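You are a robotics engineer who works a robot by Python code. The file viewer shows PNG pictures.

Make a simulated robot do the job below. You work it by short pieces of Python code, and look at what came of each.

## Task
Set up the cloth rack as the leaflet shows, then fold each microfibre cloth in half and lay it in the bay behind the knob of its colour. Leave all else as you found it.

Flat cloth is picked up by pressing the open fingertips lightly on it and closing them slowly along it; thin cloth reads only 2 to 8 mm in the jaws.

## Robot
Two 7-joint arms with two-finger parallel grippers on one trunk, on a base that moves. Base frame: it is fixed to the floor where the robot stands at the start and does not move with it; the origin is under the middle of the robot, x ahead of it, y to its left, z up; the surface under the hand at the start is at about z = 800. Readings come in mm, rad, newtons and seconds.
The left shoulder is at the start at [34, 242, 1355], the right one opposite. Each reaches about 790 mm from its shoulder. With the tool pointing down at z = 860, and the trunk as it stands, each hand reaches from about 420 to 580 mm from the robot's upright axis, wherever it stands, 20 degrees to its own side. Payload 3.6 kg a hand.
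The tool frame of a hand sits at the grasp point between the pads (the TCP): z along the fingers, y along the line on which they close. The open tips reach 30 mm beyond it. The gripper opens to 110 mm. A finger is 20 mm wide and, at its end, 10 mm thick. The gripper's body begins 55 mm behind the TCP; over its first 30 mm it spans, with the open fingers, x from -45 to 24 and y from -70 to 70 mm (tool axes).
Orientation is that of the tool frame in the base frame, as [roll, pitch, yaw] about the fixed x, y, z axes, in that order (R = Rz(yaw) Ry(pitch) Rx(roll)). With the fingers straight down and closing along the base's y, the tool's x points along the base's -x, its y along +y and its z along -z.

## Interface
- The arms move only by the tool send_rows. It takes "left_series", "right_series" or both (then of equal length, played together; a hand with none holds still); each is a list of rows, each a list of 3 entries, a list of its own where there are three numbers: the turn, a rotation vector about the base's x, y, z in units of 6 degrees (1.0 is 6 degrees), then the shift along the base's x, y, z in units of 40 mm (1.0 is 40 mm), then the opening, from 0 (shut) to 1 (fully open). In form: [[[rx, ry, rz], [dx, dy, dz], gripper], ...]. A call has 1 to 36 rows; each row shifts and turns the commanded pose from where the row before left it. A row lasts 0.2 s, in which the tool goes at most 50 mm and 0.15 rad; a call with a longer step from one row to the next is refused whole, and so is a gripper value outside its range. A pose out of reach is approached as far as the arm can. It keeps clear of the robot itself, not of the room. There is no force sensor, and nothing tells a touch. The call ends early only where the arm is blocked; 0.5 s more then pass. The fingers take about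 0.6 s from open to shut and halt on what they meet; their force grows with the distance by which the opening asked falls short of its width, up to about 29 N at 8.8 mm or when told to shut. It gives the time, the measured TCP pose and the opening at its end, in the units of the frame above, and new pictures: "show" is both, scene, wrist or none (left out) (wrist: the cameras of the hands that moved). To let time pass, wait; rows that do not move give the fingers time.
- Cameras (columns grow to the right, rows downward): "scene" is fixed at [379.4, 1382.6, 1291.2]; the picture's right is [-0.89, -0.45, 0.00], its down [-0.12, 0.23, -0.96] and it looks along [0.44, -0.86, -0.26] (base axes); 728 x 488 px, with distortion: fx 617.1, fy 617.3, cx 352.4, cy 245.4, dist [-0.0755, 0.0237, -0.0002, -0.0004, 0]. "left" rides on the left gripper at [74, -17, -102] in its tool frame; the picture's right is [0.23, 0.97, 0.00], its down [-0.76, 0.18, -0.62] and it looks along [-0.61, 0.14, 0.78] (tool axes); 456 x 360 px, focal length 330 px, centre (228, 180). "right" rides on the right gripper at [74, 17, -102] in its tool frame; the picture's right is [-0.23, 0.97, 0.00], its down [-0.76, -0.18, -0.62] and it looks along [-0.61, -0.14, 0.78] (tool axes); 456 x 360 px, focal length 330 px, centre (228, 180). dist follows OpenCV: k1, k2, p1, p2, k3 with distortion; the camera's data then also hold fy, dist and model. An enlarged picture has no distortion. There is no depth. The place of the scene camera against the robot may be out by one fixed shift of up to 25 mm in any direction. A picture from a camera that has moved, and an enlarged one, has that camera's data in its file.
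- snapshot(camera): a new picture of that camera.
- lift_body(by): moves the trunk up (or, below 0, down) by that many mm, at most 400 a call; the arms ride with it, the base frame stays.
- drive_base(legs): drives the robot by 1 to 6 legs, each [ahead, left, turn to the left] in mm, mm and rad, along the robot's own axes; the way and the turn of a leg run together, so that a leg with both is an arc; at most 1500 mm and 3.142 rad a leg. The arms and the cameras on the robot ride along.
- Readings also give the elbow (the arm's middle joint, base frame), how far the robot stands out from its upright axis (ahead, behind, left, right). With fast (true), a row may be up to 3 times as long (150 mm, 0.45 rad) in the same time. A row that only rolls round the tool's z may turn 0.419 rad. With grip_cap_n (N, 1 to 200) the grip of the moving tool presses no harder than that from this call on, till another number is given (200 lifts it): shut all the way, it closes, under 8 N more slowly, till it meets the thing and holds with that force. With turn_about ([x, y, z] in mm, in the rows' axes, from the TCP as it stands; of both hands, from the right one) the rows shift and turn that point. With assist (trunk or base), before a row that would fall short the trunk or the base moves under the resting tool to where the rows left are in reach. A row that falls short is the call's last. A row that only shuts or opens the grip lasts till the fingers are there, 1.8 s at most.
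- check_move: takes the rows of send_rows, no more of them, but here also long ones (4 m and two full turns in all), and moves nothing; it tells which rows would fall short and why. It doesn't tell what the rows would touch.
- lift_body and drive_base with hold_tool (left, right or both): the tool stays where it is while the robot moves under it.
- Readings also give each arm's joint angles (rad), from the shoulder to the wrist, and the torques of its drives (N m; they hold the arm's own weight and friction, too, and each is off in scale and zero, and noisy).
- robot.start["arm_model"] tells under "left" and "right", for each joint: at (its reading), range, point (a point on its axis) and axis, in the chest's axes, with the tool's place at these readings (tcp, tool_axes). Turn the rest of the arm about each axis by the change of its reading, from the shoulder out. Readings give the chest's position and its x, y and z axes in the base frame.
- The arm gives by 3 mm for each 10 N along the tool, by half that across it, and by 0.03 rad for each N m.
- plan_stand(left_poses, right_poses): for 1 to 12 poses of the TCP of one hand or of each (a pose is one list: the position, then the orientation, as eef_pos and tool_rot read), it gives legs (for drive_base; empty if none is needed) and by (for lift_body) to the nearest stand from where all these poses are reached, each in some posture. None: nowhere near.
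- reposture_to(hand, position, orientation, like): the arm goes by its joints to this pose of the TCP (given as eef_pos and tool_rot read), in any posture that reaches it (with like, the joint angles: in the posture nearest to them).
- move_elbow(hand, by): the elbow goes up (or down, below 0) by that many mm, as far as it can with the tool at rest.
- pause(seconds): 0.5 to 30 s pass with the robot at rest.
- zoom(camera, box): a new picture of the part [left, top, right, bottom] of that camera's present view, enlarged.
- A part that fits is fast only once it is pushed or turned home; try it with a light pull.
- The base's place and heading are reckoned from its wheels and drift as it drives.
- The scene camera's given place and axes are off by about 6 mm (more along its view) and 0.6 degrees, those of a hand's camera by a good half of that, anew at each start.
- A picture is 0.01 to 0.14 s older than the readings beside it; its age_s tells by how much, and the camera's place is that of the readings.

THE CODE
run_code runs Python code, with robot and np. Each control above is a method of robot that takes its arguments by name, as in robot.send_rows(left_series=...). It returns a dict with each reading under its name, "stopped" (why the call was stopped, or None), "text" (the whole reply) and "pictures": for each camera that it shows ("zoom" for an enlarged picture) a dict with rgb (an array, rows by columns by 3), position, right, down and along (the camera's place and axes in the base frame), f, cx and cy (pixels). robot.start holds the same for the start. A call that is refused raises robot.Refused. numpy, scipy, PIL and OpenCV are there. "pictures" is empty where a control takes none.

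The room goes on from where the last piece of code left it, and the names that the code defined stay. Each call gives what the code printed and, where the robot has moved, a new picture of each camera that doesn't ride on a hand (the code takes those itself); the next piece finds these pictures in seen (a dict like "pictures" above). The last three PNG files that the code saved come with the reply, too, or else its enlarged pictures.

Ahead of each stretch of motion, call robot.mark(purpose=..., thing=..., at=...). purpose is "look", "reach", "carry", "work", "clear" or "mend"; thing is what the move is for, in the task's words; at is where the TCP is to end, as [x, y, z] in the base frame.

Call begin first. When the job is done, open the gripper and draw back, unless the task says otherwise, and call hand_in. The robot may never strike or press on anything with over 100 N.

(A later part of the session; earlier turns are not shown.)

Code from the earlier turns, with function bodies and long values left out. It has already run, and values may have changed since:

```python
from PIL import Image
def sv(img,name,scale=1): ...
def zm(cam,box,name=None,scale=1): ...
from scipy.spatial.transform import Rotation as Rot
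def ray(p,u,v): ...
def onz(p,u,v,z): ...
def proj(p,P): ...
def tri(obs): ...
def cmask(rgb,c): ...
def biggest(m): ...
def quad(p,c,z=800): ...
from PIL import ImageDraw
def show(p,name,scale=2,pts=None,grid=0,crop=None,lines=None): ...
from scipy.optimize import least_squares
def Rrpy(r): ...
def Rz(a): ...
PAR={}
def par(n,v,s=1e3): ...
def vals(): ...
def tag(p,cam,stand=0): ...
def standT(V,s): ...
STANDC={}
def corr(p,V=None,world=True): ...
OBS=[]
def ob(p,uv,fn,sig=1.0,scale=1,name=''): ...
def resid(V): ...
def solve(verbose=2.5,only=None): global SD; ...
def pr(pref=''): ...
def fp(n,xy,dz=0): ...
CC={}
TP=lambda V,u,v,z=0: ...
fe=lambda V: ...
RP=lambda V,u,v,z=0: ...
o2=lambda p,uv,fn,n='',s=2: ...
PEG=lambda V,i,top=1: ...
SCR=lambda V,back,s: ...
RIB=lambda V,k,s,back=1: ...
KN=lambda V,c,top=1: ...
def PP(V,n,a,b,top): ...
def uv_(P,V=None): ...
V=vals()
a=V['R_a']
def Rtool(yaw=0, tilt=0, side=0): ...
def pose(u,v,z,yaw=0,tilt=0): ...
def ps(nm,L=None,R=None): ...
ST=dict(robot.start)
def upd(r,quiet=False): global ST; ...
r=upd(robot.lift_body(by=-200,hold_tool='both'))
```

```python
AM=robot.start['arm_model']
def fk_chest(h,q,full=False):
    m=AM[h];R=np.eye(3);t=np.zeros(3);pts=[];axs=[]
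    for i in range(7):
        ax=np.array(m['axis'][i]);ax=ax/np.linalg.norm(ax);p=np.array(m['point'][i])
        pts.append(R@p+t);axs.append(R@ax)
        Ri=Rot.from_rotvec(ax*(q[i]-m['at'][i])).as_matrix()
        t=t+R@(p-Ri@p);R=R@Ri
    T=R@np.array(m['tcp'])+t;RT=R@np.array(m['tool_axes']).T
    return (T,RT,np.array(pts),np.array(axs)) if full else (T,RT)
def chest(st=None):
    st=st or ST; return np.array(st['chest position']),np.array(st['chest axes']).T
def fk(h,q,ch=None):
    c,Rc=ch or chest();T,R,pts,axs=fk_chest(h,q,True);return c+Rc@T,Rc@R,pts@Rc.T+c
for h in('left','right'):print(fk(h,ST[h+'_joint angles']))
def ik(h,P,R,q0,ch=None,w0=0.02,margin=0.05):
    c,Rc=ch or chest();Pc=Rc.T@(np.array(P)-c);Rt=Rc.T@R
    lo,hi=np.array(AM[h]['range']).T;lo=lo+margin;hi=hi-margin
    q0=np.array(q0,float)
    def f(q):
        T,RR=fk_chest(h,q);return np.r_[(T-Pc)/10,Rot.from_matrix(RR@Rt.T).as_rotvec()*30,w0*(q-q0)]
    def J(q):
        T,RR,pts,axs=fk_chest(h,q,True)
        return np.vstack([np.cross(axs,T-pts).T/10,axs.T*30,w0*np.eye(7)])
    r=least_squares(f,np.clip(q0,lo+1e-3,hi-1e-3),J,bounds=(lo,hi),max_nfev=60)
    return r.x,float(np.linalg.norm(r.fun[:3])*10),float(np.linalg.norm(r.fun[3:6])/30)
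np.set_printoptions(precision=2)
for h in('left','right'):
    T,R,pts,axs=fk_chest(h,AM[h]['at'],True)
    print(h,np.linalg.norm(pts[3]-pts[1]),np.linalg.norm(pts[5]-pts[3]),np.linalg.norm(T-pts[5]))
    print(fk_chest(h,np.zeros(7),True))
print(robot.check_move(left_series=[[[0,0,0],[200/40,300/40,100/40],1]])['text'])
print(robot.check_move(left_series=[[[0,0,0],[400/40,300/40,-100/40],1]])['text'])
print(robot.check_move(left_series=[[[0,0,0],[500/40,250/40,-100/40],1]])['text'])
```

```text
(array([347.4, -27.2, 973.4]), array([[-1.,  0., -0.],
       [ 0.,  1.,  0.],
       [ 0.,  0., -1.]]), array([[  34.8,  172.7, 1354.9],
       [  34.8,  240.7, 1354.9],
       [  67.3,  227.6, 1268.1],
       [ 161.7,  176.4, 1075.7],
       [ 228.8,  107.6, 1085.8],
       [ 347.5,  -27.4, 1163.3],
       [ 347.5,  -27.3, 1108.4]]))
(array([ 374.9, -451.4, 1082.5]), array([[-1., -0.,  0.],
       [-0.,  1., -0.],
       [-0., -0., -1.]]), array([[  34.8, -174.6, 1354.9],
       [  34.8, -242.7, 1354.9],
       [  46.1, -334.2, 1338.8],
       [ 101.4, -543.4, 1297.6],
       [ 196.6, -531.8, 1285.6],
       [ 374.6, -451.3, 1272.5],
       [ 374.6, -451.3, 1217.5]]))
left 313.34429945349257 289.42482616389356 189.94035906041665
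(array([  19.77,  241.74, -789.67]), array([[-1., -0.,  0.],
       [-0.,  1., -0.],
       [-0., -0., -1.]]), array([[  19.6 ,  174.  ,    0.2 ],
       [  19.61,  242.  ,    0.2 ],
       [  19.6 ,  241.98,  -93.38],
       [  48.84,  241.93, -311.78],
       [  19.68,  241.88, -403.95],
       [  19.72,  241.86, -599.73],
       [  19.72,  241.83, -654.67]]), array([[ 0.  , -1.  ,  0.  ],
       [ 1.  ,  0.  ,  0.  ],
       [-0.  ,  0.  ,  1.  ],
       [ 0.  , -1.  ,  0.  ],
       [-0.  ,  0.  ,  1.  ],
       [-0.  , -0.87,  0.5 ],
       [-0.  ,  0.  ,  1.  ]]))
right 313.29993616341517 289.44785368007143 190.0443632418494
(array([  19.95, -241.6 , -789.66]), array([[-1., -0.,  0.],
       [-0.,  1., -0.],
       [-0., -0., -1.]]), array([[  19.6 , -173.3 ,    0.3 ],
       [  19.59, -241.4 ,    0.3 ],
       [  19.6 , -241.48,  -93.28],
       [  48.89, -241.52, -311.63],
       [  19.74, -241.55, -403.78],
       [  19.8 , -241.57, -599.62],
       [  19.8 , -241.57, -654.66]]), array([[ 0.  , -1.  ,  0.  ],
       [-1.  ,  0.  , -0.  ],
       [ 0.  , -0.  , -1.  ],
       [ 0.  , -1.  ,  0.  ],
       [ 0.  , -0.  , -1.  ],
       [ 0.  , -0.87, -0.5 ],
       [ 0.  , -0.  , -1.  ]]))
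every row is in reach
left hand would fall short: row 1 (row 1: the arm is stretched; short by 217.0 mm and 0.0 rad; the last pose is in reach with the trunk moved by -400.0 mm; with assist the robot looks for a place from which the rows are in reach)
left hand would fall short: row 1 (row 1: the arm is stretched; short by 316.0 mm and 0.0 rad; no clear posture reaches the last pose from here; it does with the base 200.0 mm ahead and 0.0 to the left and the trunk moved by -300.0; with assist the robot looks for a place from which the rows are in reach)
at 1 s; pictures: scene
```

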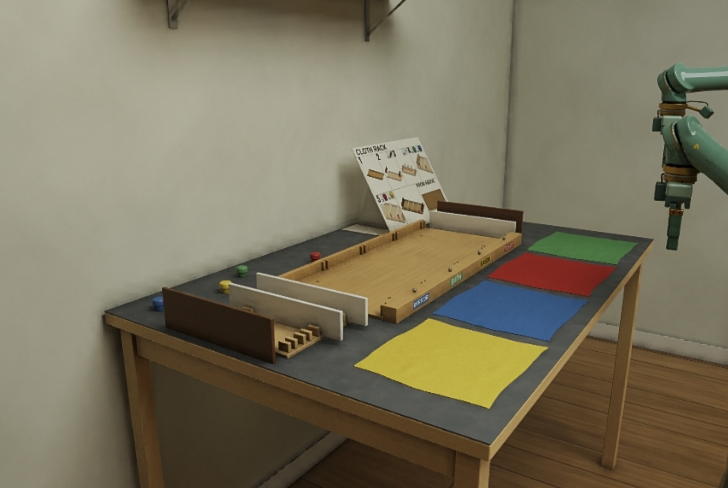

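```python
import re
P0=np.array(ST['left_eef_pos'])
def cm(P):
    t=robot.check_move(left_series=[[[0,0,0],list((np.array(P)-P0)/40),1]])['text']
    m=re.search(r'(the last pose is in reach[^;]*|it does with[^;]*)',t)
    return m.group(1) if m else t[:100]
for z in(873,):
    for x in range(600,880,20):
        print(x,z,cm([x,241,z]))
for z in(1000,):
    for x in range(600,800,20):
        print(x,z,cm([x,241,z]))
```

```text
600 873 the last pose is in reach with the trunk moved by -150.0 mm
620 873 the last pose is in reach with the trunk moved by -200.0 mm
640 873 the last pose is in reach with the trunk moved by -250.0 mm
660 873 the last pose is in reach with the trunk moved by -250.0 mm
680 873 the last pose is in reach with the trunk moved by -300.0 mm
700 873 the last pose is in reach with the trunk moved by -350.0 mm
720 873 the last pose is in reach with the trunk moved by -300.0 mm
740 873 the last pose is in reach with the trunk moved by -350.0 mm
760 873 the last pose is in reach with the trunk moved by -400.0 mm
780 873 it does with the base 100.0 mm ahead and 0.0 to the left and the trunk moved by -300.0
800 873 it does with the base 200.0 mm ahead and 0.0 to the left and the trunk moved by -150.0
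820 873 it does with the base 200.0 mm ahead and 0.0 to the left and the trunk moved by -300.0
840 873 it does with the base 200.0 mm ahead and 0.0 to the left and the trunk moved by -300.0
860 873 it does with the base 200.0 mm ahead and 0.0 to the left and the trunk moved by -300.0
600 1000 every row is in reach
620 1000 the last pose is in reach with the trunk moved by -150.0 mm
640 1000 the last pose is in reach with the trunk moved by -200.0 mm
660 1000 the last pose is in reach with the trunk moved by -150.0 mm
680 1000 the last pose is in reach with the trunk moved by -200.0 mm
700 1000 the last pose is in reach with the trunk moved by -300.0 mm
720 1000 the last pose is in reach with the trunk moved by -400.0 mm
740 1000 it does with the base 100.0 mm ahead and 0.0 to the left and the trunk moved by -300.0
760 1000 it does with the base 100.0 mm ahead and 0.0 to the left and the trunk moved by -300.0
780 1000 it does with the base 200.0 mm ahead and 0.0 to the left and the trunk moved by -150.0
at 1 s; pictures: scene
```

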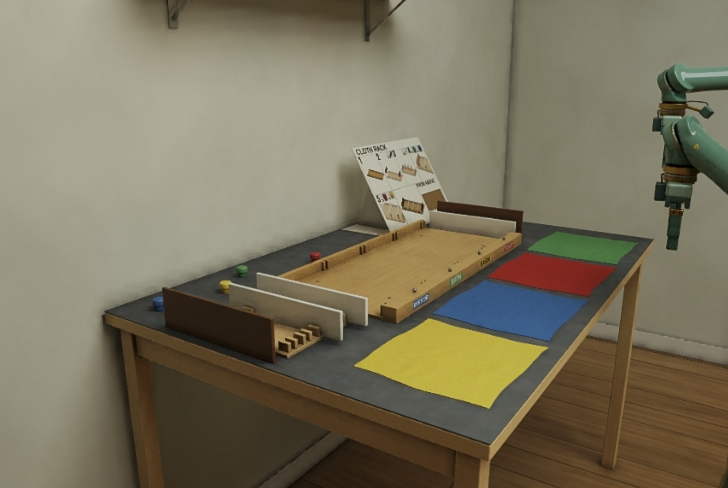

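```python
Rd=np.diag([-1.,1,-1])
q,e,er=ik('left',[470,320,1060],Rd,[0.8,1.2,-0.9,1.4,1.9,-1.9,1.0]);print(q,e,er,fk('left',q)[2][3])
ch2=(np.array([85,0,1155.]),Rot.from_euler('y',0.25).as_matrix())
q2,e,er=ik('left',[470,320,1060],Rd,q,ch2);print(q2,e,er,fk('left',q2,ch2)[2][3])
q3,e,er=ik('right',ST['right_eef_pos'],Rd,ST['right_joint angles'],ch2);print(q3,e,er,fk('right',q3,ch2)[2][3])
r=upd(robot.reposture_to(hand='left',position=[470,320,1060],orientation=[np.pi,0,np.pi],like=[float(x) for x in q]))
r=upd(robot.lift_body(by=-200,hold_tool='both'))
print([l for l in r['text'].split('\n') if 'reach' in l])
```

```text
[ 0.99  0.88 -1.01  1.63  1.86 -2.01  1.29] 0.0007172505692263395 1.4016315090984224e-06 [ 220.21  466.02 1240.73]
[ 1.8   1.1  -1.21  1.94  2.61 -2.42  1.78] 0.0003431234887053706 1.0688733907303915e-06 [ 270.15  507.6  1156.89]
[ 0.62  1.84 -0.14  2.05  2.6  -2.05  1.11] 0.0004895423678398954 3.9374203310454695e-06 [ 102.03 -543.1  1234.9 ]
t 2.9 stopped None
left [470.9, 320.5, 1059.4] [-3.14, -0.003, 3.141] gap 109.6 q [0.981, 0.873, -0.995, 1.621, 1.868, -2.032, 1.293] elbow [219.7, 463.3, 1238.0]
right [374.1, -450.6, 1082.8] [-3.14, -0.001, -3.14] gap 110.1 q [0.656, 1.36, -0.747, 1.855, 1.944, -1.822, 0.995] elbow [102.7, -541.6, 1298.3]
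base [1.0, 0.2, -0.002] chest [15.0, 0.3, 1355.2] [0.9992, 0.0001, -0.0395] out [525.0, 270.0, 542.0, 610.0] [-469.0, 294.0]
t 6.6 stopped None
left [470.4, 320.0, 1060.5] [3.141, -0.001, 3.141] gap 109.6 q [1.674, 1.042, -1.15, 1.857, 2.613, -2.487, 1.792] elbow [264.8, 500.6, 1147.8]
right [374.0, -451.3, 1083.2] [3.141, -0.001, -3.14] gap 110.1 q [1.262, 1.499, -0.646, 1.984, 2.81, -2.627, 1.587] elbow [131.3, -552.5, 1153.3]
base [1.0, 0.2, -0.002] chest [64.8, 0.1, 1153.6] [0.984, 0.0, -0.1781] out [524.0, 270.0, 571.0, 617.0] [-269.0, 494.0]
[]
at 7 s; pictures: scene
```

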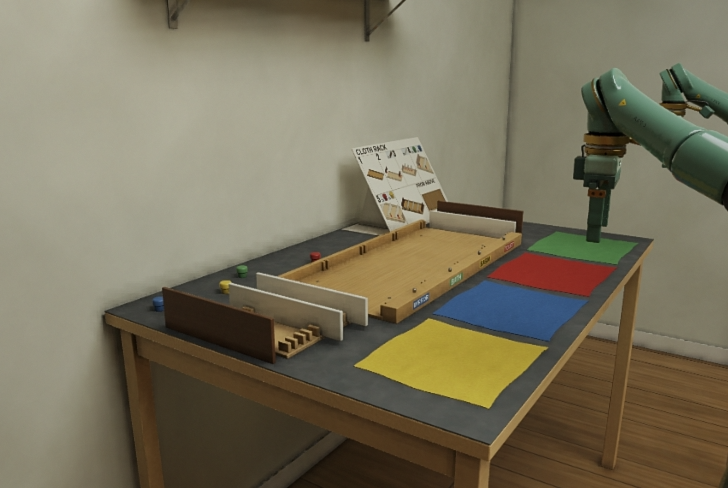

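```python
STAND=0
def snap(c):
    p=robot.snapshot(camera=c)['pictures'][c];tag(p,c,STAND);p['st']=dict(ST);return p
def zm(cam,box,name=None,scale=1):
    z=robot.zoom(camera=cam,box=box)['pictures']['zoom'];tag(z,cam,STAND);z['st']=dict(ST)
    if name: sv(z['rgb'],name,scale)
    return z
L1=snap('left');V=vals()
show(corr(L1),'a.png',3,pts=[CC[k](V) for k in CC])
zh2=zm('scene',[540,165,660,245])
T=np.array(ST['left_eef_pos'])
show(corr(zh2),'b.png',2,pts=[T+[sx,sy,-30] for sx in(-10,10) for sy in(-54.8,64.8)])
print(L1['position'],L1['along'])
```

```text
[ 396.6  303.7 1162.3] [ 0.61  0.14 -0.78]
at 7 s; pictures: a.png, b.png
```

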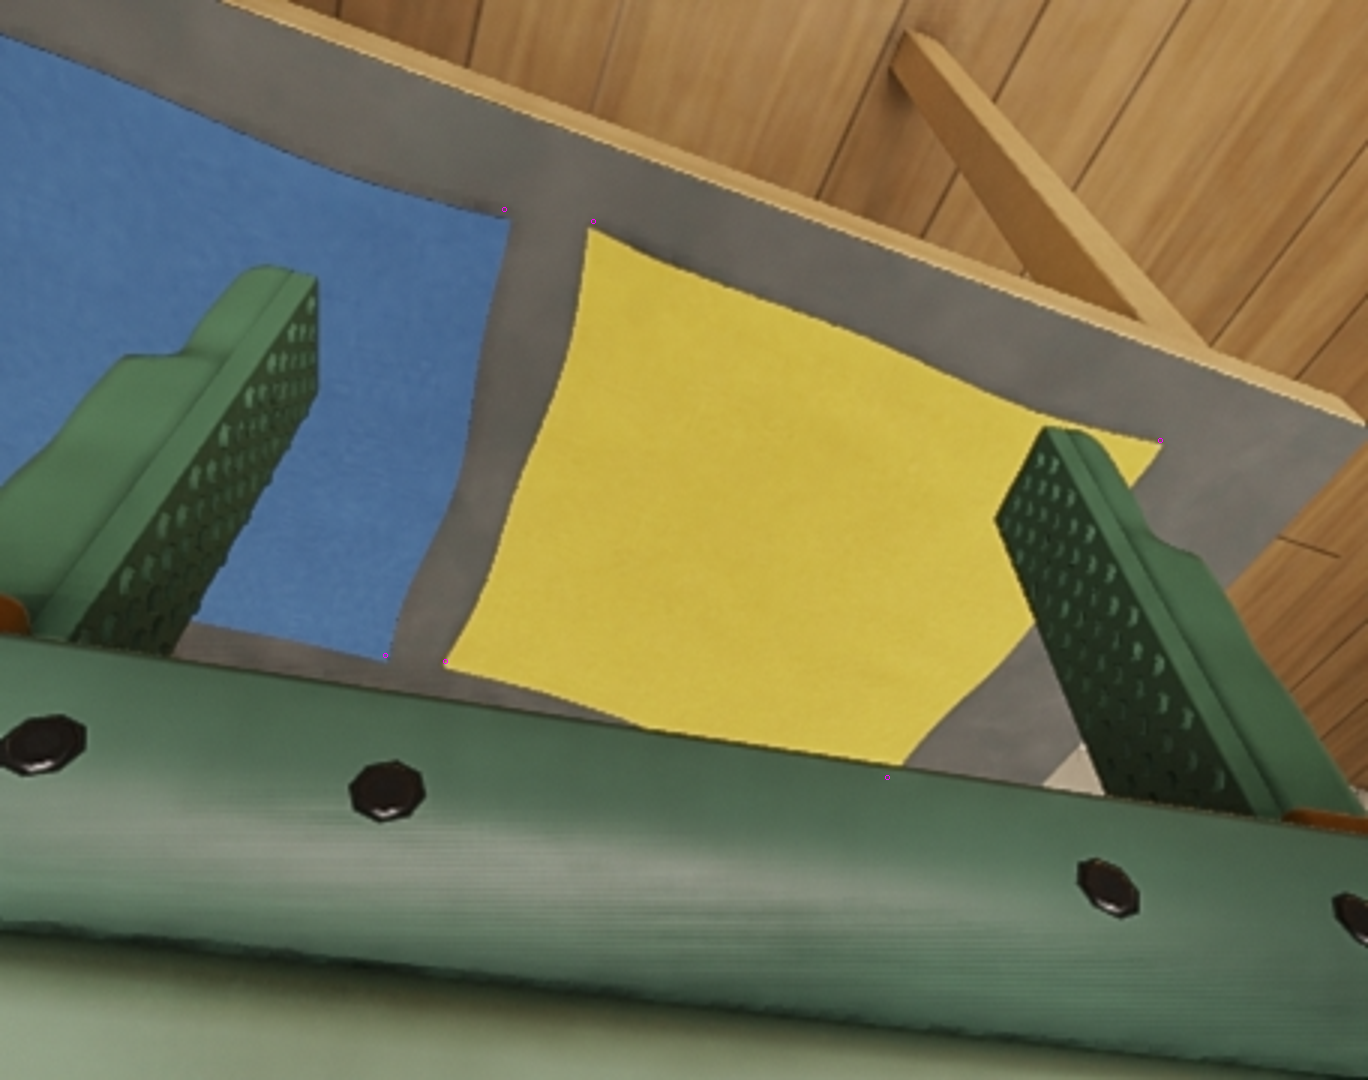

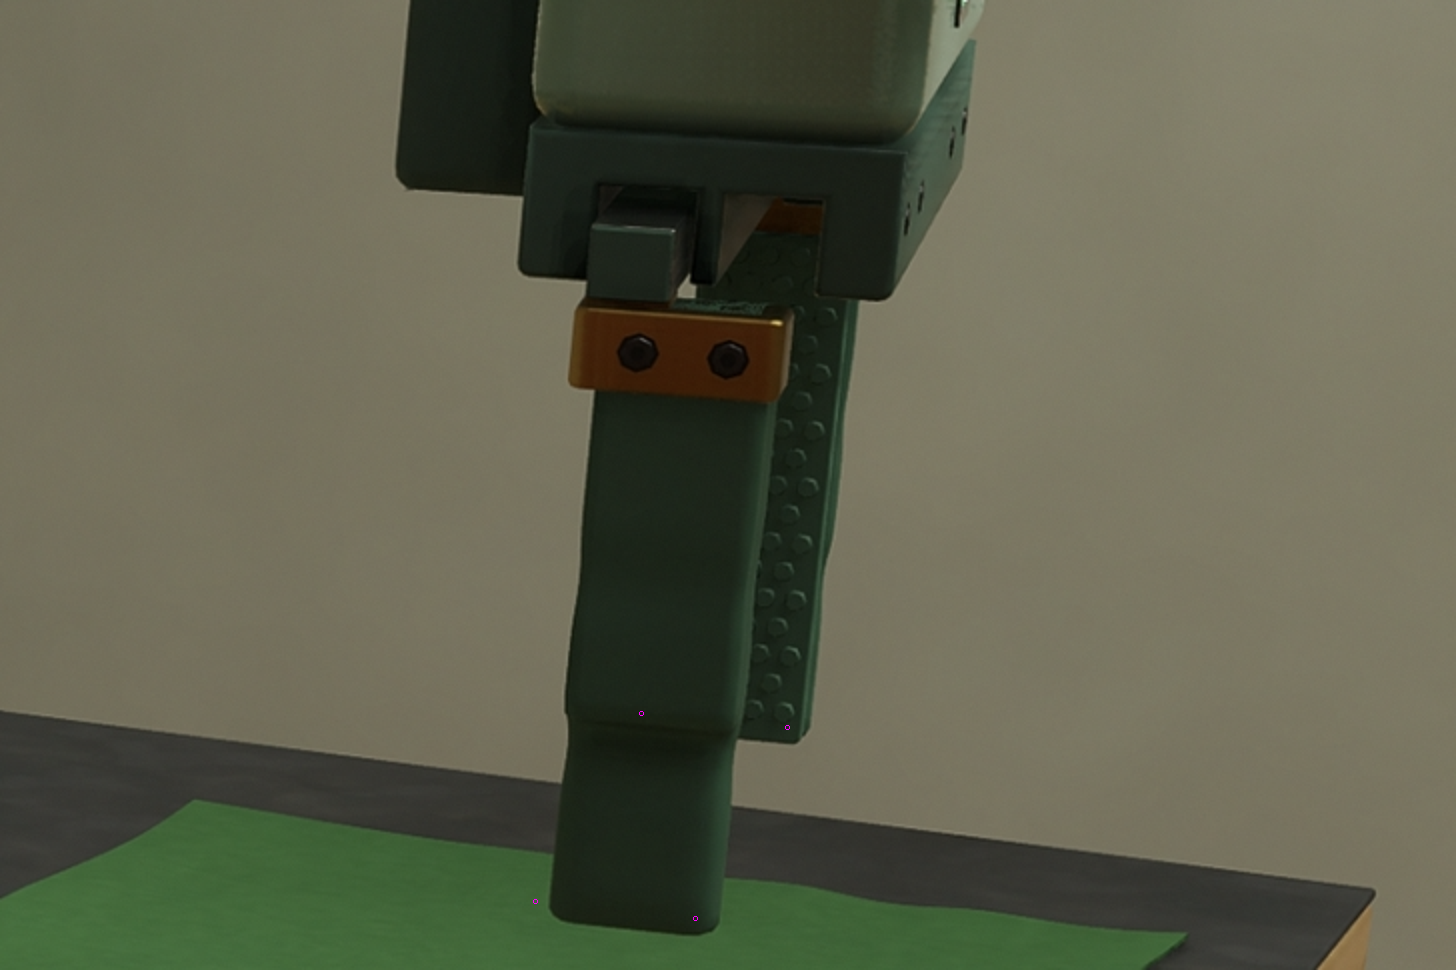

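```python
def toolT(st,h): return np.array(st[h+'_eef_pos']),Rrpy(st[h+'_tool_rot'])
def toolpt(st,h,pt,stand):
    T,R=toolT(st,h);P=T+R@np.array(pt,float)
    def fn(V):
        Rs,t=standT(V,stand);return Rs@P+t
    return fn
ob(zh2,(633,929),toolpt(ST,'left',[0,64.8,30],0),3,2,'tipL');ob(zh2,(803,744),toolpt(ST,'left',[10,-54.8,30],0),3,2,'tipL')
for k,uv in{('blue',3):(511,220),('yellow',2):(589,226),('yellow',3):(1164,444),('yellow',1):(443,668),('blue',0):(389,662)}.items():ob(L1,uv,CC[k],.7,3,str(k))
ob(L1,(1367,425),lambda V:TP(V,0,V['T_w']),1,3,'tc');ob(L1,(300,32),fe,1,3,'fe')
solve();pr('scene');pr('left');pr('right');pr('zt');pr('R_');pr('P_')
V=vals()
for n in['DL','W1','W2','W3','DR']:print(n,uv_((V[n+'_x'],V[n+'_y'])),round(V[n+'_a']-V['R_a'],3))
print(uv_(TP(V,0,0)),uv_(TP(V,V['T_d'],V['T_w'])))
for t in(0,.2,.3,.4,.5):
    ps('all %.1f'%t,[pose(229,632,90,0,t),pose(178,345,90,0,t),pose(178,172,60,0,t)],[pose(169,-431,90,0,t),pose(178,-172,60,0,t)])
for u in (150,200,220,240,260,280,300):
    ps('probe %d'%u,[pose(u,342,90)],[pose(u,-142,90)])
```

```text
rms 0.4911902354523552
  big tc left [2.29 1.33]
scene_tx=-5.9±2.1; scene_ty=4.9±1.4; scene_tz=1.2±5.6; scene_rx=-0.005773±0.001; scene_ry=-0.001526±0.0019; scene_rz=0.006069±0.0013
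left_tx=0.5053±0.95; left_ty=-3.9±0.9; left_tz=-1.5±1.1; left_rx=-0.004011±0.0032; left_ry=-2.854e-05±0.0047; left_rz=0.008717±0.0026
right_tx=-5.6±0.9; right_ty=-1.4±0.8; right_tz=8.9±1.0; right_rx=-0.001189±0.0037; right_ry=-0.001906±0.0047; right_rz=0.005888±0.003
zt=798.1±1.0
R_x=786.5±2.0; R_y=-44.0±2.4; R_W=722.3±3.2; R_dr=33.3±0.6; R_hr=33.8±0.6; R_hf=7.4±0.6; R_p=172.8±0.8; R_up=17.0±0.6; R_hp=8.3±0.5; R_ub=326.0±1.6; R_tb=10.8±1.4; R_su1=79.4±0.7; R_su2=280.9±1.5; R_sv=259.4±1.0; R_hrib=31.4±0.7; R_rv=8.6±0.6; R_a=-0.1328±0.0022; R_rd=8.3±1.0
P_L=288.6±2.0; P_t=6.9±0.4; P_hD=84.7±0.7; P_hW=57.0±0.6; P_z0=9.4±2.1
DL [231.22 634.07] -0.001
W1 [178.14 504.89] 0.001
W2 [178.3  420.45] 0.001
W3 [ 177.86 -394.16] -0.002
DR [ 169.77 -430.49] -0.001
[-323.2  -644.18] [561.88 654.37]
all 0.0 None None 
all 0.2 None None 
all 0.3 None None 
all 0.4 None None 
all 0.5 [[375.0, 75.0, 0.0], [0.0, 0.0, -0.262]] 0.0 [-423.62   63.5 ]
probe 150 [[375.0, 0.0, 0.0]] 0.0 [-413.69  -10.84]
probe 200 None None 
probe 220 None None 
probe 240 None None 
probe 260 None None 
probe 280 None None 
probe 300 None None
at 7 s; pictures: scene
```

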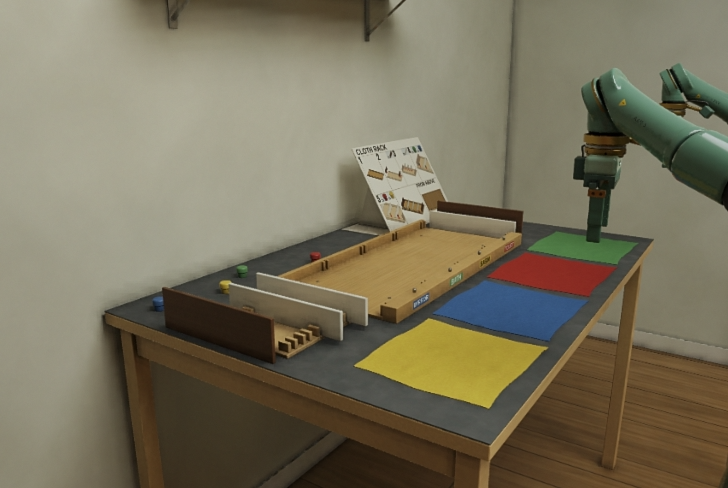

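```python
def drive_to(u,v,hd,odo=True,**kw):
    # goal in rack coordinates, heading relative to the rack
    global STAND
    V=vals();R,t=standT(V,STAND)
    G=R.T@(RP(V,u,v,0)-t);ga=V['R_a']+hd-np.arctan2(R[1,0],R[0,0])
    x,y,th=ST['robot x, y, heading'];d=Rz(-th)@np.array([G[0]-x,G[1]-y,0]);dth=ga-th
    # arc leg: body-frame way for a simultaneous turn
    if abs(dth)>1e-4:
        M=np.array([[np.sin(dth),-(1-np.cos(dth))],[1-np.cos(dth),np.sin(dth)]])/dth
        leg=np.linalg.solve(M,d[:2])
    else: leg=d[:2]
    print('goal',G[:2],ga,'leg',leg,dth)
    r=upd(robot.drive_base(legs=[[float(leg[0]),float(leg[1]),float(dth)]],**kw))
    newstand();print([l for l in r['text'].split('\n') if ('bump' in l or 'reach' in l or 'short' in l)])
    return r
def newstand():
    global STAND
    V=vals();R,t=standT(V,STAND);old=STAND
    STAND=max([0]+list(STANDC))+1
    c=np.array(list(ST['robot x, y, heading'][:2])+[0.]);STANDC[STAND]=c
    w=R@c+t-c
    par('s%d_x'%STAND,w[0],10);par('s%d_y'%STAND,w[1],10);par('s%d_a'%STAND,np.arctan2(R[1,0],R[0,0]),.02)
r=drive_to(-510,125,-0.03)
zb=zm('scene',[560,130,728,400],'a.png',1.5)
L2=snap('left');R2=snap('right');sv(L2['rgb'],'b.png',2);sv(R2['rgb'],'c.png',2)
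```

```text
goal [297.53 147.4 ] -0.1627885602776571 leg [283.71 171.29] -0.1607885602776571
t 10.6 stopped None
left [809.9, 386.5, 1060.1] [-3.14, -0.002, 2.977] gap 109.6 q [1.672, 1.04, -1.15, 1.857, 2.611, -2.485, 1.791] elbow [638.6, 593.5, 1149.1]
right [589.5, -359.8, 1082.1] [-3.141, 0.0, 2.979] gap 110.1 q [1.26, 1.497, -0.646, 1.984, 2.808, -2.627, 1.587] elbow [331.1, -419.0, 1152.5]
base [293.4, 145.0, -0.173] chest [357.1, 135.1, 1154.2] [0.9708, -0.1604, -0.1781] out [524.0, 310.0, 571.0, 617.0] [-268.0, 495.0]
[]
at 11 s; pictures: scene, a.png, b.png, c.png
```

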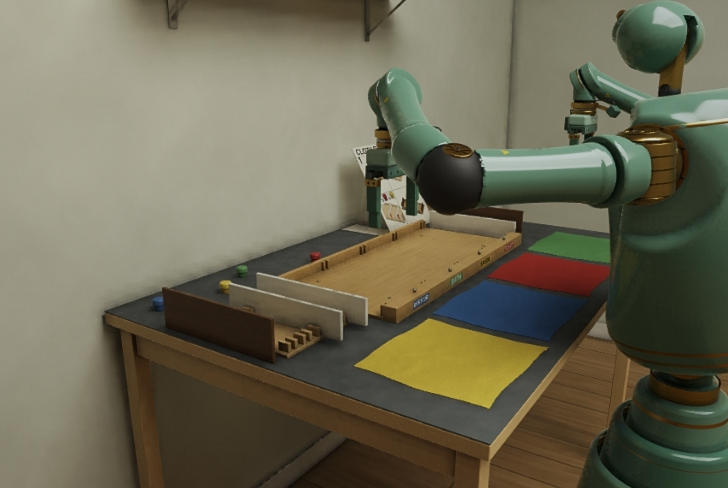

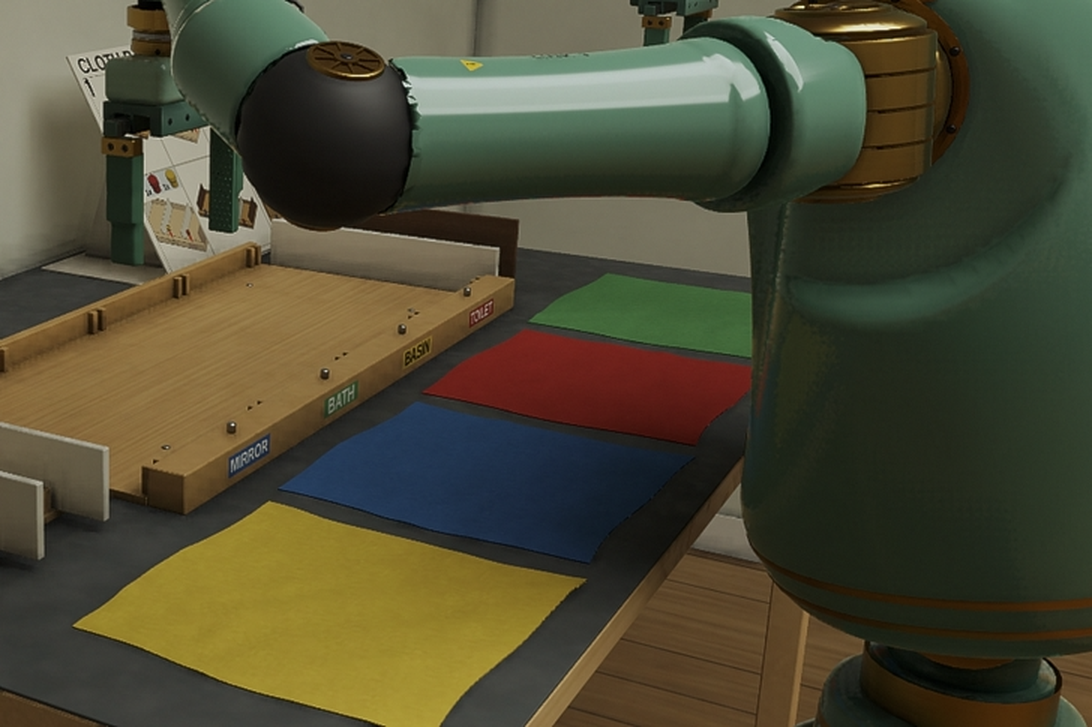

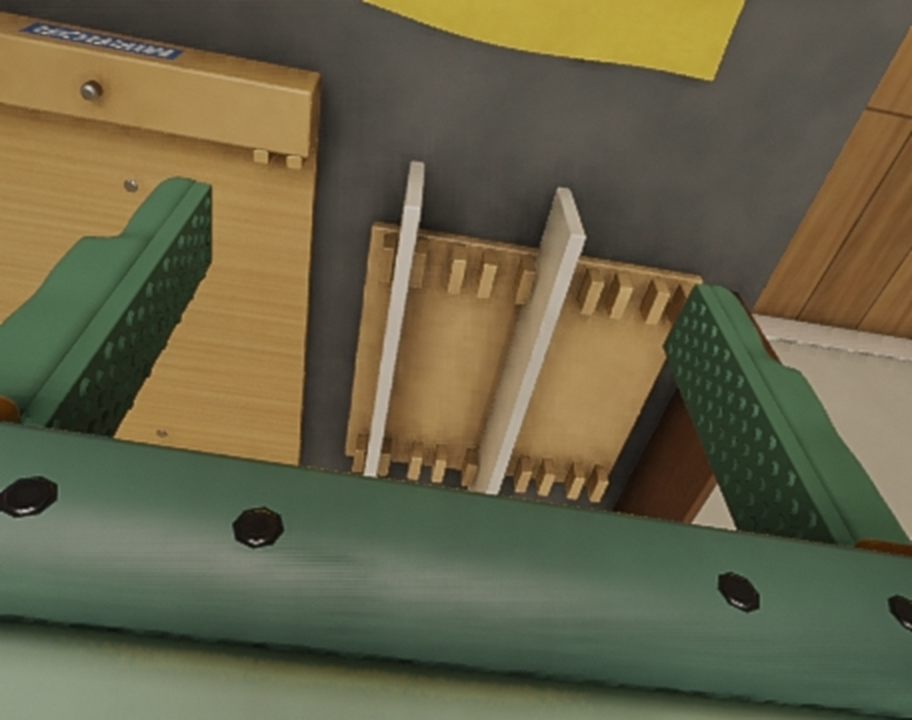

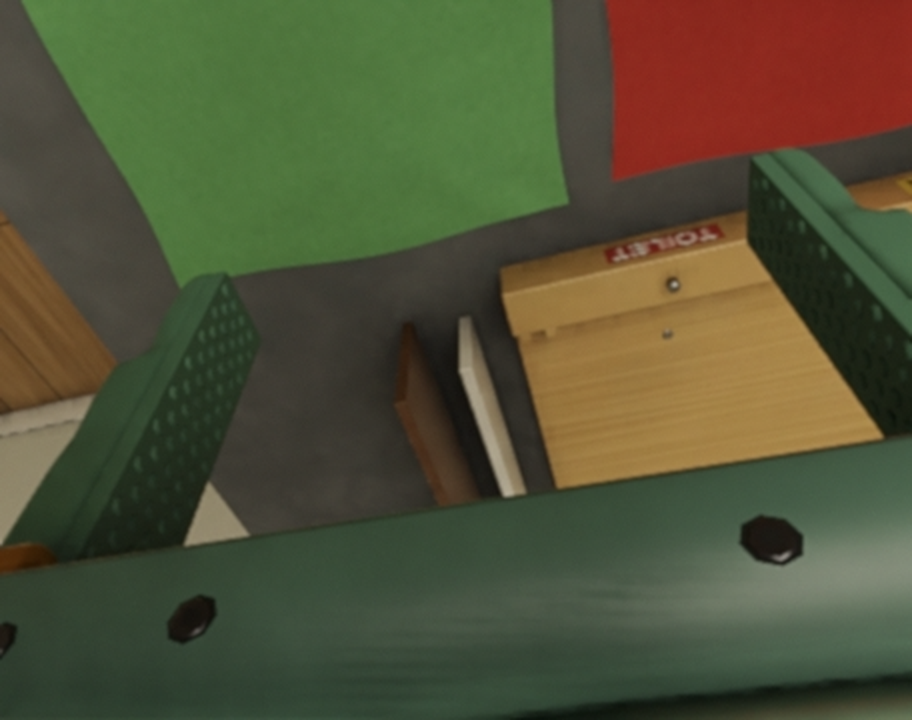

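```python
S2=snap('scene');c=corr(S2)
x,y,th=ST['robot x, y, heading'];n=np.array([-np.sin(th),np.cos(th),0]);f=np.array([np.cos(th),np.sin(th),0])
for uv in[(611,220),(610,280),(606,320),(611,340),(630,360),(650,370),(650,385),(720,385),(634,392),(630,415),(608,440),(590,455),(578,487)]:
    o,d=ray(c,*uv);out=[]
    for off in(0,100):
        s=((np.array([x,y,0])+n*off-o)@n)/(d@n);P=o+s*d;out+=[(P-[x,y,0])@f,P[2]]
    print(uv,np.array(out))
V=vals();print(uv_((x,y)))
zb=zm('scene',[560,300,728,488]);show(corr(zb),'a.png',1.5,lines=[[TP(V,0,700),TP(V,0,900)]])
zb=zm('scene',[380,330,640,488]);show(corr(zb),'b.png',1.5,lines=[[TP(V,0,700,z),TP(V,0,1290,z)] for z in(0,-30,-100)])
```

```text
(611, 220) [ 172.73 1009.62  148.78 1031.96]
(610, 280) [162.03 887.3  138.94 919.53]
(606, 320) [160.79 801.11 137.8  840.3 ]
(611, 340) [146.21 760.32 124.4  802.82]
(630, 360) [104.41 726.79  85.98 771.99]
(650, 370) [ 64.17 715.89  48.99 761.97]
(650, 385) [ 60.03 683.61  45.18 732.3 ]
(720, 385) [-62.52 720.7  -67.46 766.39]
(634, 392) [ 88.21 659.    71.09 709.68]
(630, 415) [ 89.49 605.    72.27 660.04]
(608, 440) [126.04 531.62 105.87 592.59]
(590, 455) [159.09 481.31 136.24 546.35]
(578, 487) [175.88 390.46 151.67 462.84]
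[-513.77  122.08]
at 11 s; pictures: a.png, b.png
```

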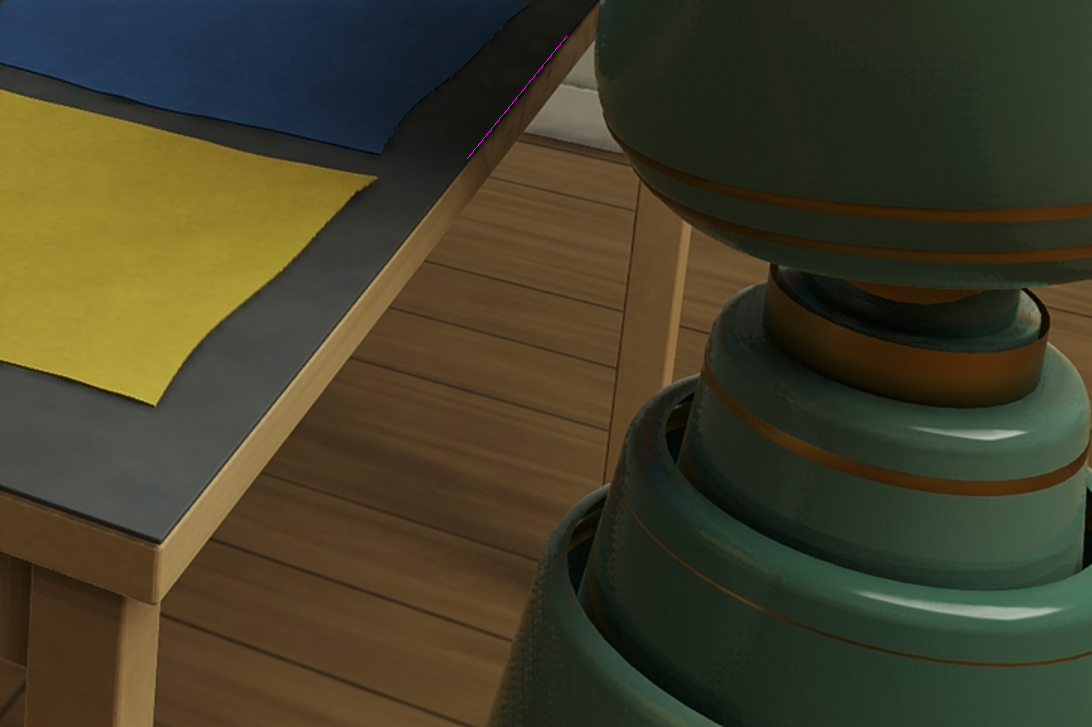

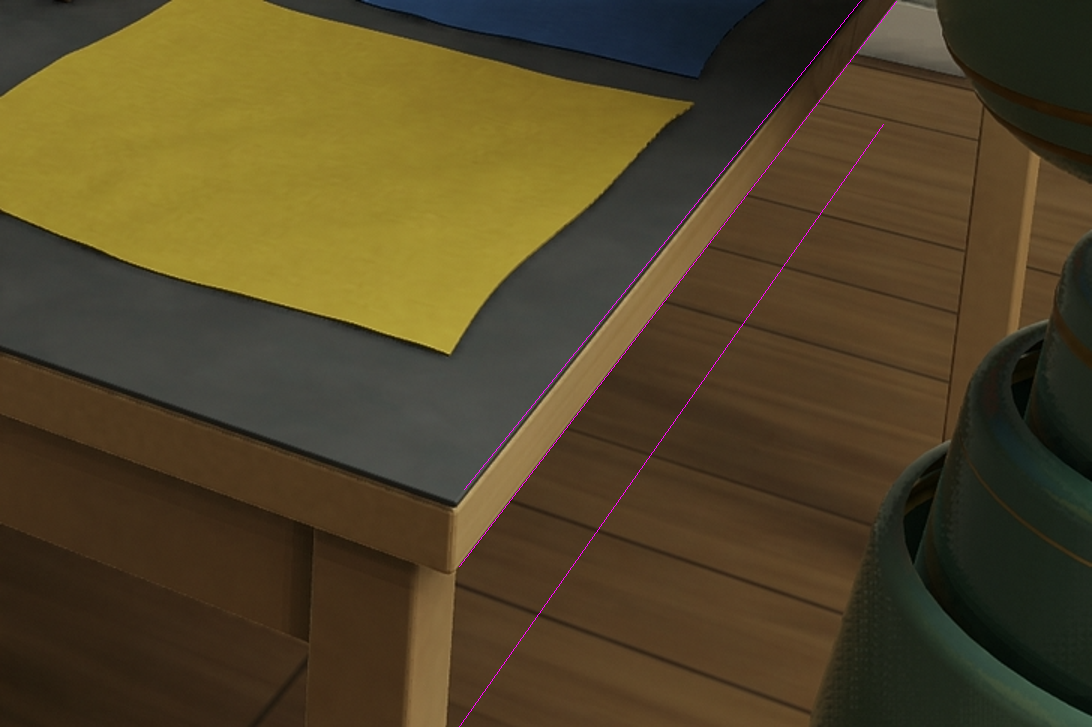

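```python
CH=[]
def chips(items,name='a.png',T=330,src=220,cols=4,mag=6,lines=None):
    # items: (cam, label, fn); tiles around the predicted pixel
    global CH
    CH=[];V=vals();full={}
    rows=(len(items)+cols-1)//cols
    M=Image.new('RGB',(T*min(cols,len(items)),T*rows))
    for i,(cam,label,fn) in enumerate(items):
        if cam not in full: full[cam]=snap(cam)
        H,W=full[cam]['rgb'].shape[:2]
        u,v=proj(corr(full[cam],V),fn(V));w,h=W/mag/2,H/mag/2
        u=np.clip(u,w,W-w);v=np.clip(v,h,H-h)
        z=zm(cam,[int(round(x)) for x in(u-w,v-h,u+w,v+h)])
        cz=corr(z,V);a,b=proj(cz,fn(V))
        x0=int(np.clip(a-src/2,0,z['rgb'].shape[1]-src));y0=int(np.clip(b-src/2,0,z['rgb'].shape[0]-src))
        s=T/src
        t=z['rgb'][y0:y0+src,x0:x0+src].astype(float);lo,hi=np.percentile(t,[0.2,99.8]);t=np.clip((t-lo)/max(hi-lo,60)*255,0,255)
        im=Image.fromarray(t.astype(np.uint8)).resize((T,T),Image.BICUBIC);d=ImageDraw.Draw(im)
        g=lambda q:((q[0]-x0+.5)*s-.5,(q[1]-y0+.5)*s-.5)
        aa,bb=g((a,b))
        for dx,dy in((1,0),(-1,0),(0,1),(0,-1)): d.line([aa+3*dx,bb+3*dy,aa+8*dx,bb+8*dy],fill=(255,0,255))
        for ln in(lines or []): d.line([g(proj(cz,P)) for P in ln],fill=(0,255,255))
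        X,Y=(i%cols)*T,(i//cols)*T
        d.text((3,2),'%d %s %s (%d,%d)'%(i,cam[0],label,round(X+aa),round(Y+bb)),fill=(0,255,255));d.rectangle([0,0,T-1,T-1],outline=(0,0,0))
        M.paste(im,(X,Y));CH.append(dict(z=z,x0=x0,y0=y0,s=s,X=X,Y=Y,fn=fn,label=label))
    M.save(name)
def chipuv(i,xy):
    c=CH[i];return np.array([(xy[0]-c['X']+.5)/c['s']-.5+c['x0'],(xy[1]-c['Y']+.5)/c['s']-.5+c['y0']])
def take(d,sig=1.5):
    for i,xy in d.items():
        c=CH[i];OBS.append(dict(p=c['z'],uv=chipuv(i,xy[:2]),fn=c['fn'],sig=xy[2] if len(xy)>2 else sig,name=c['label']))
def slotm(k,back): return lambda V:RIB(V,k,0,back)
def rib(k,s,back): return lambda V:RIB(V,k,s,back)
def peg(i): return lambda V:PEG(V,i,1)
def scr(b,s): return lambda V:SCR(V,b,s)
def ptop(n,a): return lambda V:PP(V,n,a,0,1)
def pbot(n,a): return lambda V:PP(V,n,a,0,0)
ob(L2,(91,90),peg(0),1,2,'peg0');ob(L2,(131,186),scr(0,1),1,2);ob(L2,(162,433),scr(1,1),1,2)
ob(R2,(673,285),peg(3),1,2,'peg3');ob(R2,(668,334),scr(0,-1),1,2)
ob(R2,(614,181),CC['red',1],1,2);ob(R2,(569,204),CC['green',0],1,2);ob(L2,(714,81),CC['yellow',0],1,2)
solve();pr('s1')
chips([('left','peg0',peg(0)),('left','scrFL',scr(0,1)),('left','scrBL',scr(1,1)),('left','slot0f',slotm(0,0)),('left','W2',ptop('W2',-1)),('left','W1',ptop('W1',-1)),
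       ('right','peg3',peg(3)),('right','scrFR',scr(0,-1)),('right','slot4f',slotm(4,0)),('right','W3',ptop('W3',-1)),('right','DR',ptop('DR',-1)),('right','DRb',pbot('DR',-1))])
```

```text
rms 0.5359503619193658
  big tc left [2.47 1.65]
s1_x=1.8±1.4; s1_y=-2.3±1.6; s1_a=0.0003795±0.0023
at 11 s; pictures: a.png
```

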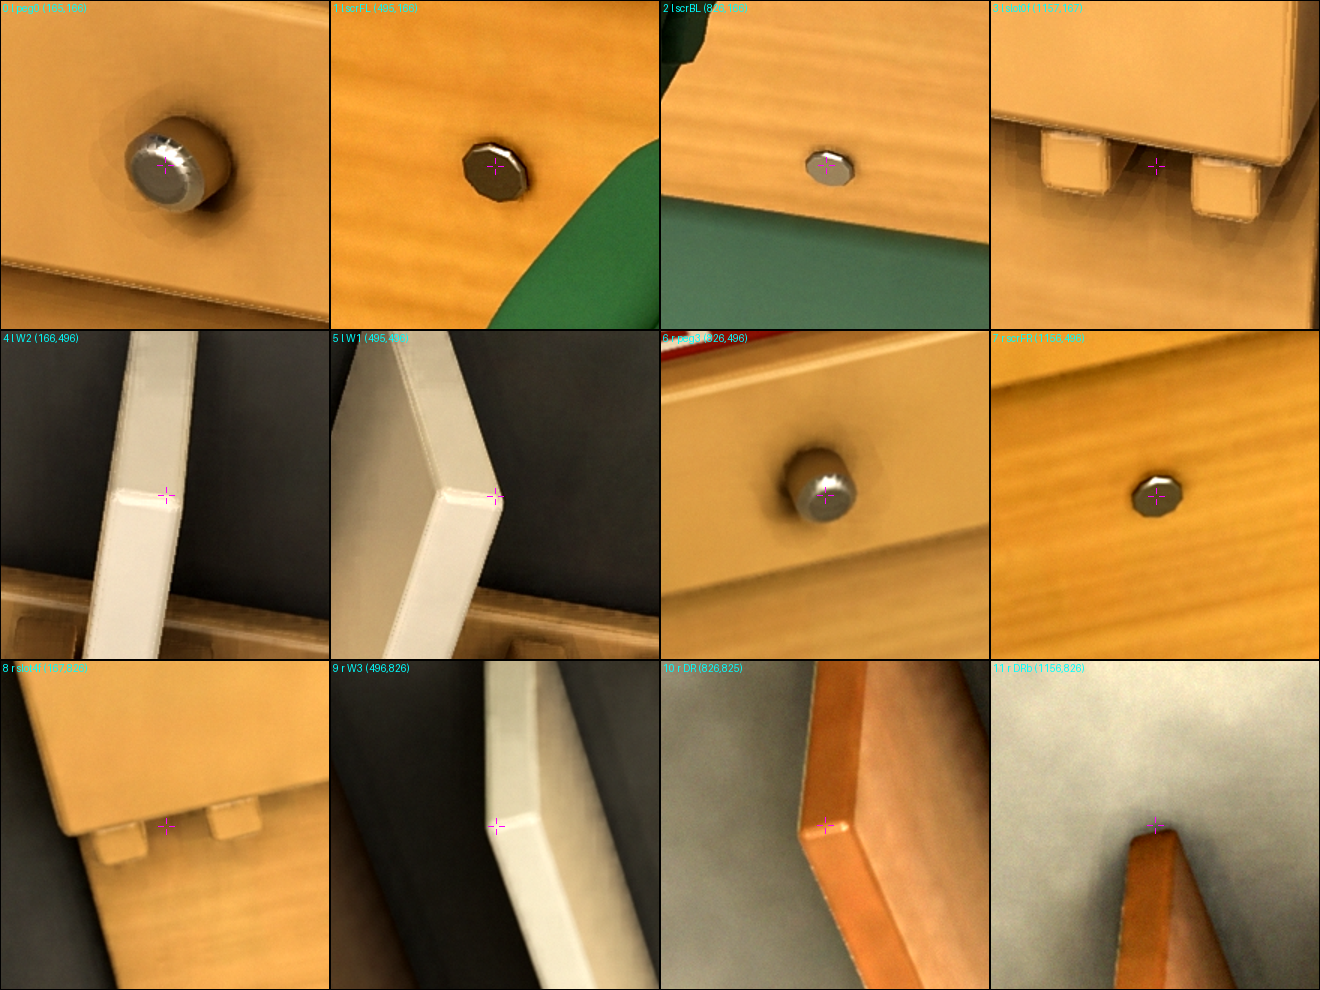

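```python
def ribe(k,s,back): return lambda V:RP(V,V['R_ub']-V['R_rd'] if back else V['R_dr']+V['R_rd'],(2-k)*V['R_p']+s*V['R_rv'],V['R_hrib'])
def take2(i,xy,fn,sig=1.5,name=''):
    c=CH[i];OBS.append(dict(p=c['z'],uv=chipuv(i,xy),fn=fn,sig=sig,name=name or c['label']))
take({0:(162,174),1:(495,173),2:(830,169),4:(146,496),5:(470,494),6:(828,498),7:(1157,497),9:(513,821),10:(827,829),11:(1152,834)})
take2(3,(1074,192),ribe(0,-1,0));take2(3,(1224,219),ribe(0,1,0));take2(8,(124,862),ribe(4,-1,0));take2(8,(238,836),ribe(4,1,0))
solve();pr('s1');pr('left');pr('right');pr('zt');pr('R_');pr('P_')
V=vals()
def report():
    V=vals()
    for n in['DL','W1','W2','W3','DR']:print(n,uv_((V[n+'_x'],V[n+'_y'])),round(V[n+'_a']-V['R_a'],3),end='; ')
    R,t=standT(V,STAND);x,y,th=ST['robot x, y, heading']
    print('\ntable edge u',uv_(TP(V,0,650))[0],'base uv',uv_(R@np.array([x,y,0])+t),'hd',th+np.arctan2(R[1,0],R[0,0])-V['R_a'])
report()
def chest_at(u,v,hd,pitch=0.179,z=1153.6,cx=64.8):
    V=vals();R=Rz(V['R_a']+hd);b=RP(V,u,v,0);b[2]=0
    return b+R@np.array([cx,0,z]),R@Rot.from_euler('y',pitch).as_matrix()
def reach(h,ch,items,q0=None):
    q=np.array(q0 if q0 is not None else ST[h+'_joint angles'])
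    for nm,(u,v,z,yaw,t) in items.items():
        P=RP(vals(),u,v,z);R=Rtool(yaw,t);q,e,er=ik(h,P,R,q,ch);pts=fk(h,q,ch)[2]
        print('%-8s dist %.0f err %.1f %.3f'%(nm,np.linalg.norm(P-190*R[:,2]-pts[1]),e,er),q,'elbow',uv_(pts[3]).round(),round(pts[3][2]))
for st_ in[(-522,200,-.55),(-522,230,-.5)]:
    print(st_);t=.4
    reach('left',chest_at(*st_),dict(DLup=(215,634,170,0,t),DL=(231,634,88,0,t),s0up=(180,345,150,0,t),s0=(180,345,92,0,t),W2=(178,420,70,0,t),s2up=(180,0,130,0,t),s2=(180,0,60,0,t)))
```

```text
rms 0.5466528849661835
  big tc left [2.36 1.1 ]
s1_x=0.7659±1.1; s1_y=-1.6±1.4; s1_a=-0.001026±0.0014
left_tx=0.8754±0.73; left_ty=-3.2±0.7; left_tz=-2.3±0.9; left_rx=-0.0006291±0.0024; left_ry=-0.002628±0.0029; left_rz=0.008848±0.0017
right_tx=-6.2±0.7; right_ty=-1.1±0.7; right_tz=8.0±0.9; right_rx=-0.000451±0.0031; right_ry=0.001116±0.0033; right_rz=0.007748±0.0022
zt=797.7±0.8
R_x=785.2±1.4; R_y=-41.3±1.4; R_W=718.4±2.0; R_dr=33.2±0.6; R_hr=34.0±0.5; R_hf=7.6±0.4; R_p=172.1±0.3; R_up=16.8±0.5; R_hp=8.2±0.5; R_ub=324.9±1.2; R_tb=10.5±1.3; R_su1=79.1±0.6; R_su2=279.8±1.1; R_sv=258.2±0.6; R_hrib=31.2±0.6; R_rv=8.5±0.1; R_a=-0.1328±0.0018; R_rd=8.5±0.5
P_L=287.4±1.5; P_t=6.9±0.4; P_hD=84.2±0.4; P_hW=56.9±0.4; P_z0=8.6±0.5
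DL [230.57 631.15] 0.001; W1 [178.64 501.12] 0.005; W2 [178.71 417.06] 0.005; W3 [ 176.97 -392.  ] 0.0; DR [ 170.23 -430.95] 0.004; 
table edge u -321.93610670963216 base uv [-511.12  118.05] hd -0.04124931575048213
(-522, 200, -0.55)
DLup     dist 538 err 0.0 0.000 [ 1.53  1.62 -1.39  1.13  1.95 -1.34  0.44] elbow [-148.  622.] 1152
DL       dist 559 err 0.0 0.000 [ 1.36  1.5  -1.5   0.96  2.02 -1.05  0.26] elbow [-121.  601.] 1133
s0up     dist 431 err 0.0 0.000 [ 1.59  1.34 -1.47  1.74  1.64 -1.55  1.46] elbow [-84. 563.] 1137
s0       dist 439 err 0.0 0.000 [ 1.48  1.31 -1.52  1.71  1.51 -1.37  1.45] elbow [-81. 558.] 1123
W2       dist 445 err 0.0 0.000 [ 1.42  1.46 -1.55  1.68  1.49 -1.18  1.24] elbow [-112.  592.] 1130
s2up     dist 564 err 0.0 0.000 [ 1.67  0.29 -1.59  0.91  1.64 -1.61  1.72] elbow [-31. 254.] 1126
s2       dist 574 err 0.0 0.000 [ 1.56  0.24 -1.63  0.81  1.54 -1.45  1.65] elbow [-40. 243.] 1091
(-522, 230, -0.5)
DLup     dist 527 err 0.0 0.000 [ 1.46  1.53 -1.29  1.21  1.88 -1.38  0.58] elbow [-148.  655.] 1147
DL       dist 549 err 0.0 0.000 [ 1.31  1.42 -1.37  1.05  1.88 -1.11  0.43] elbow [-125.  636.] 1124
s0up     dist 443 err 0.0 0.000 [ 1.57  1.17 -1.43  1.69  1.64 -1.62  1.54] elbow [-71. 574.] 1128
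s0       dist 450 err 0.0 0.000 [ 1.46  1.15 -1.46  1.65  1.5  -1.45  1.51] elbow [-71. 570.] 1109
W2       dist 450 err 0.0 0.000 [ 1.39  1.31 -1.48  1.65  1.47 -1.27  1.33] elbow [-101.  611.] 1115
s2up     dist 597 err 0.0 0.000 [ 1.64 -0.01 -1.47  0.48  1.55 -1.56  1.5 ] elbow [-76. 225.] 1120
s2       dist 606 err 2.6 0.005 [ 1.54 -0.14 -1.53  0.19  1.5  -1.33  1.32] elbow [-106.  194.] 1089
at 11 s; pictures: none, as the robot has not moved
```

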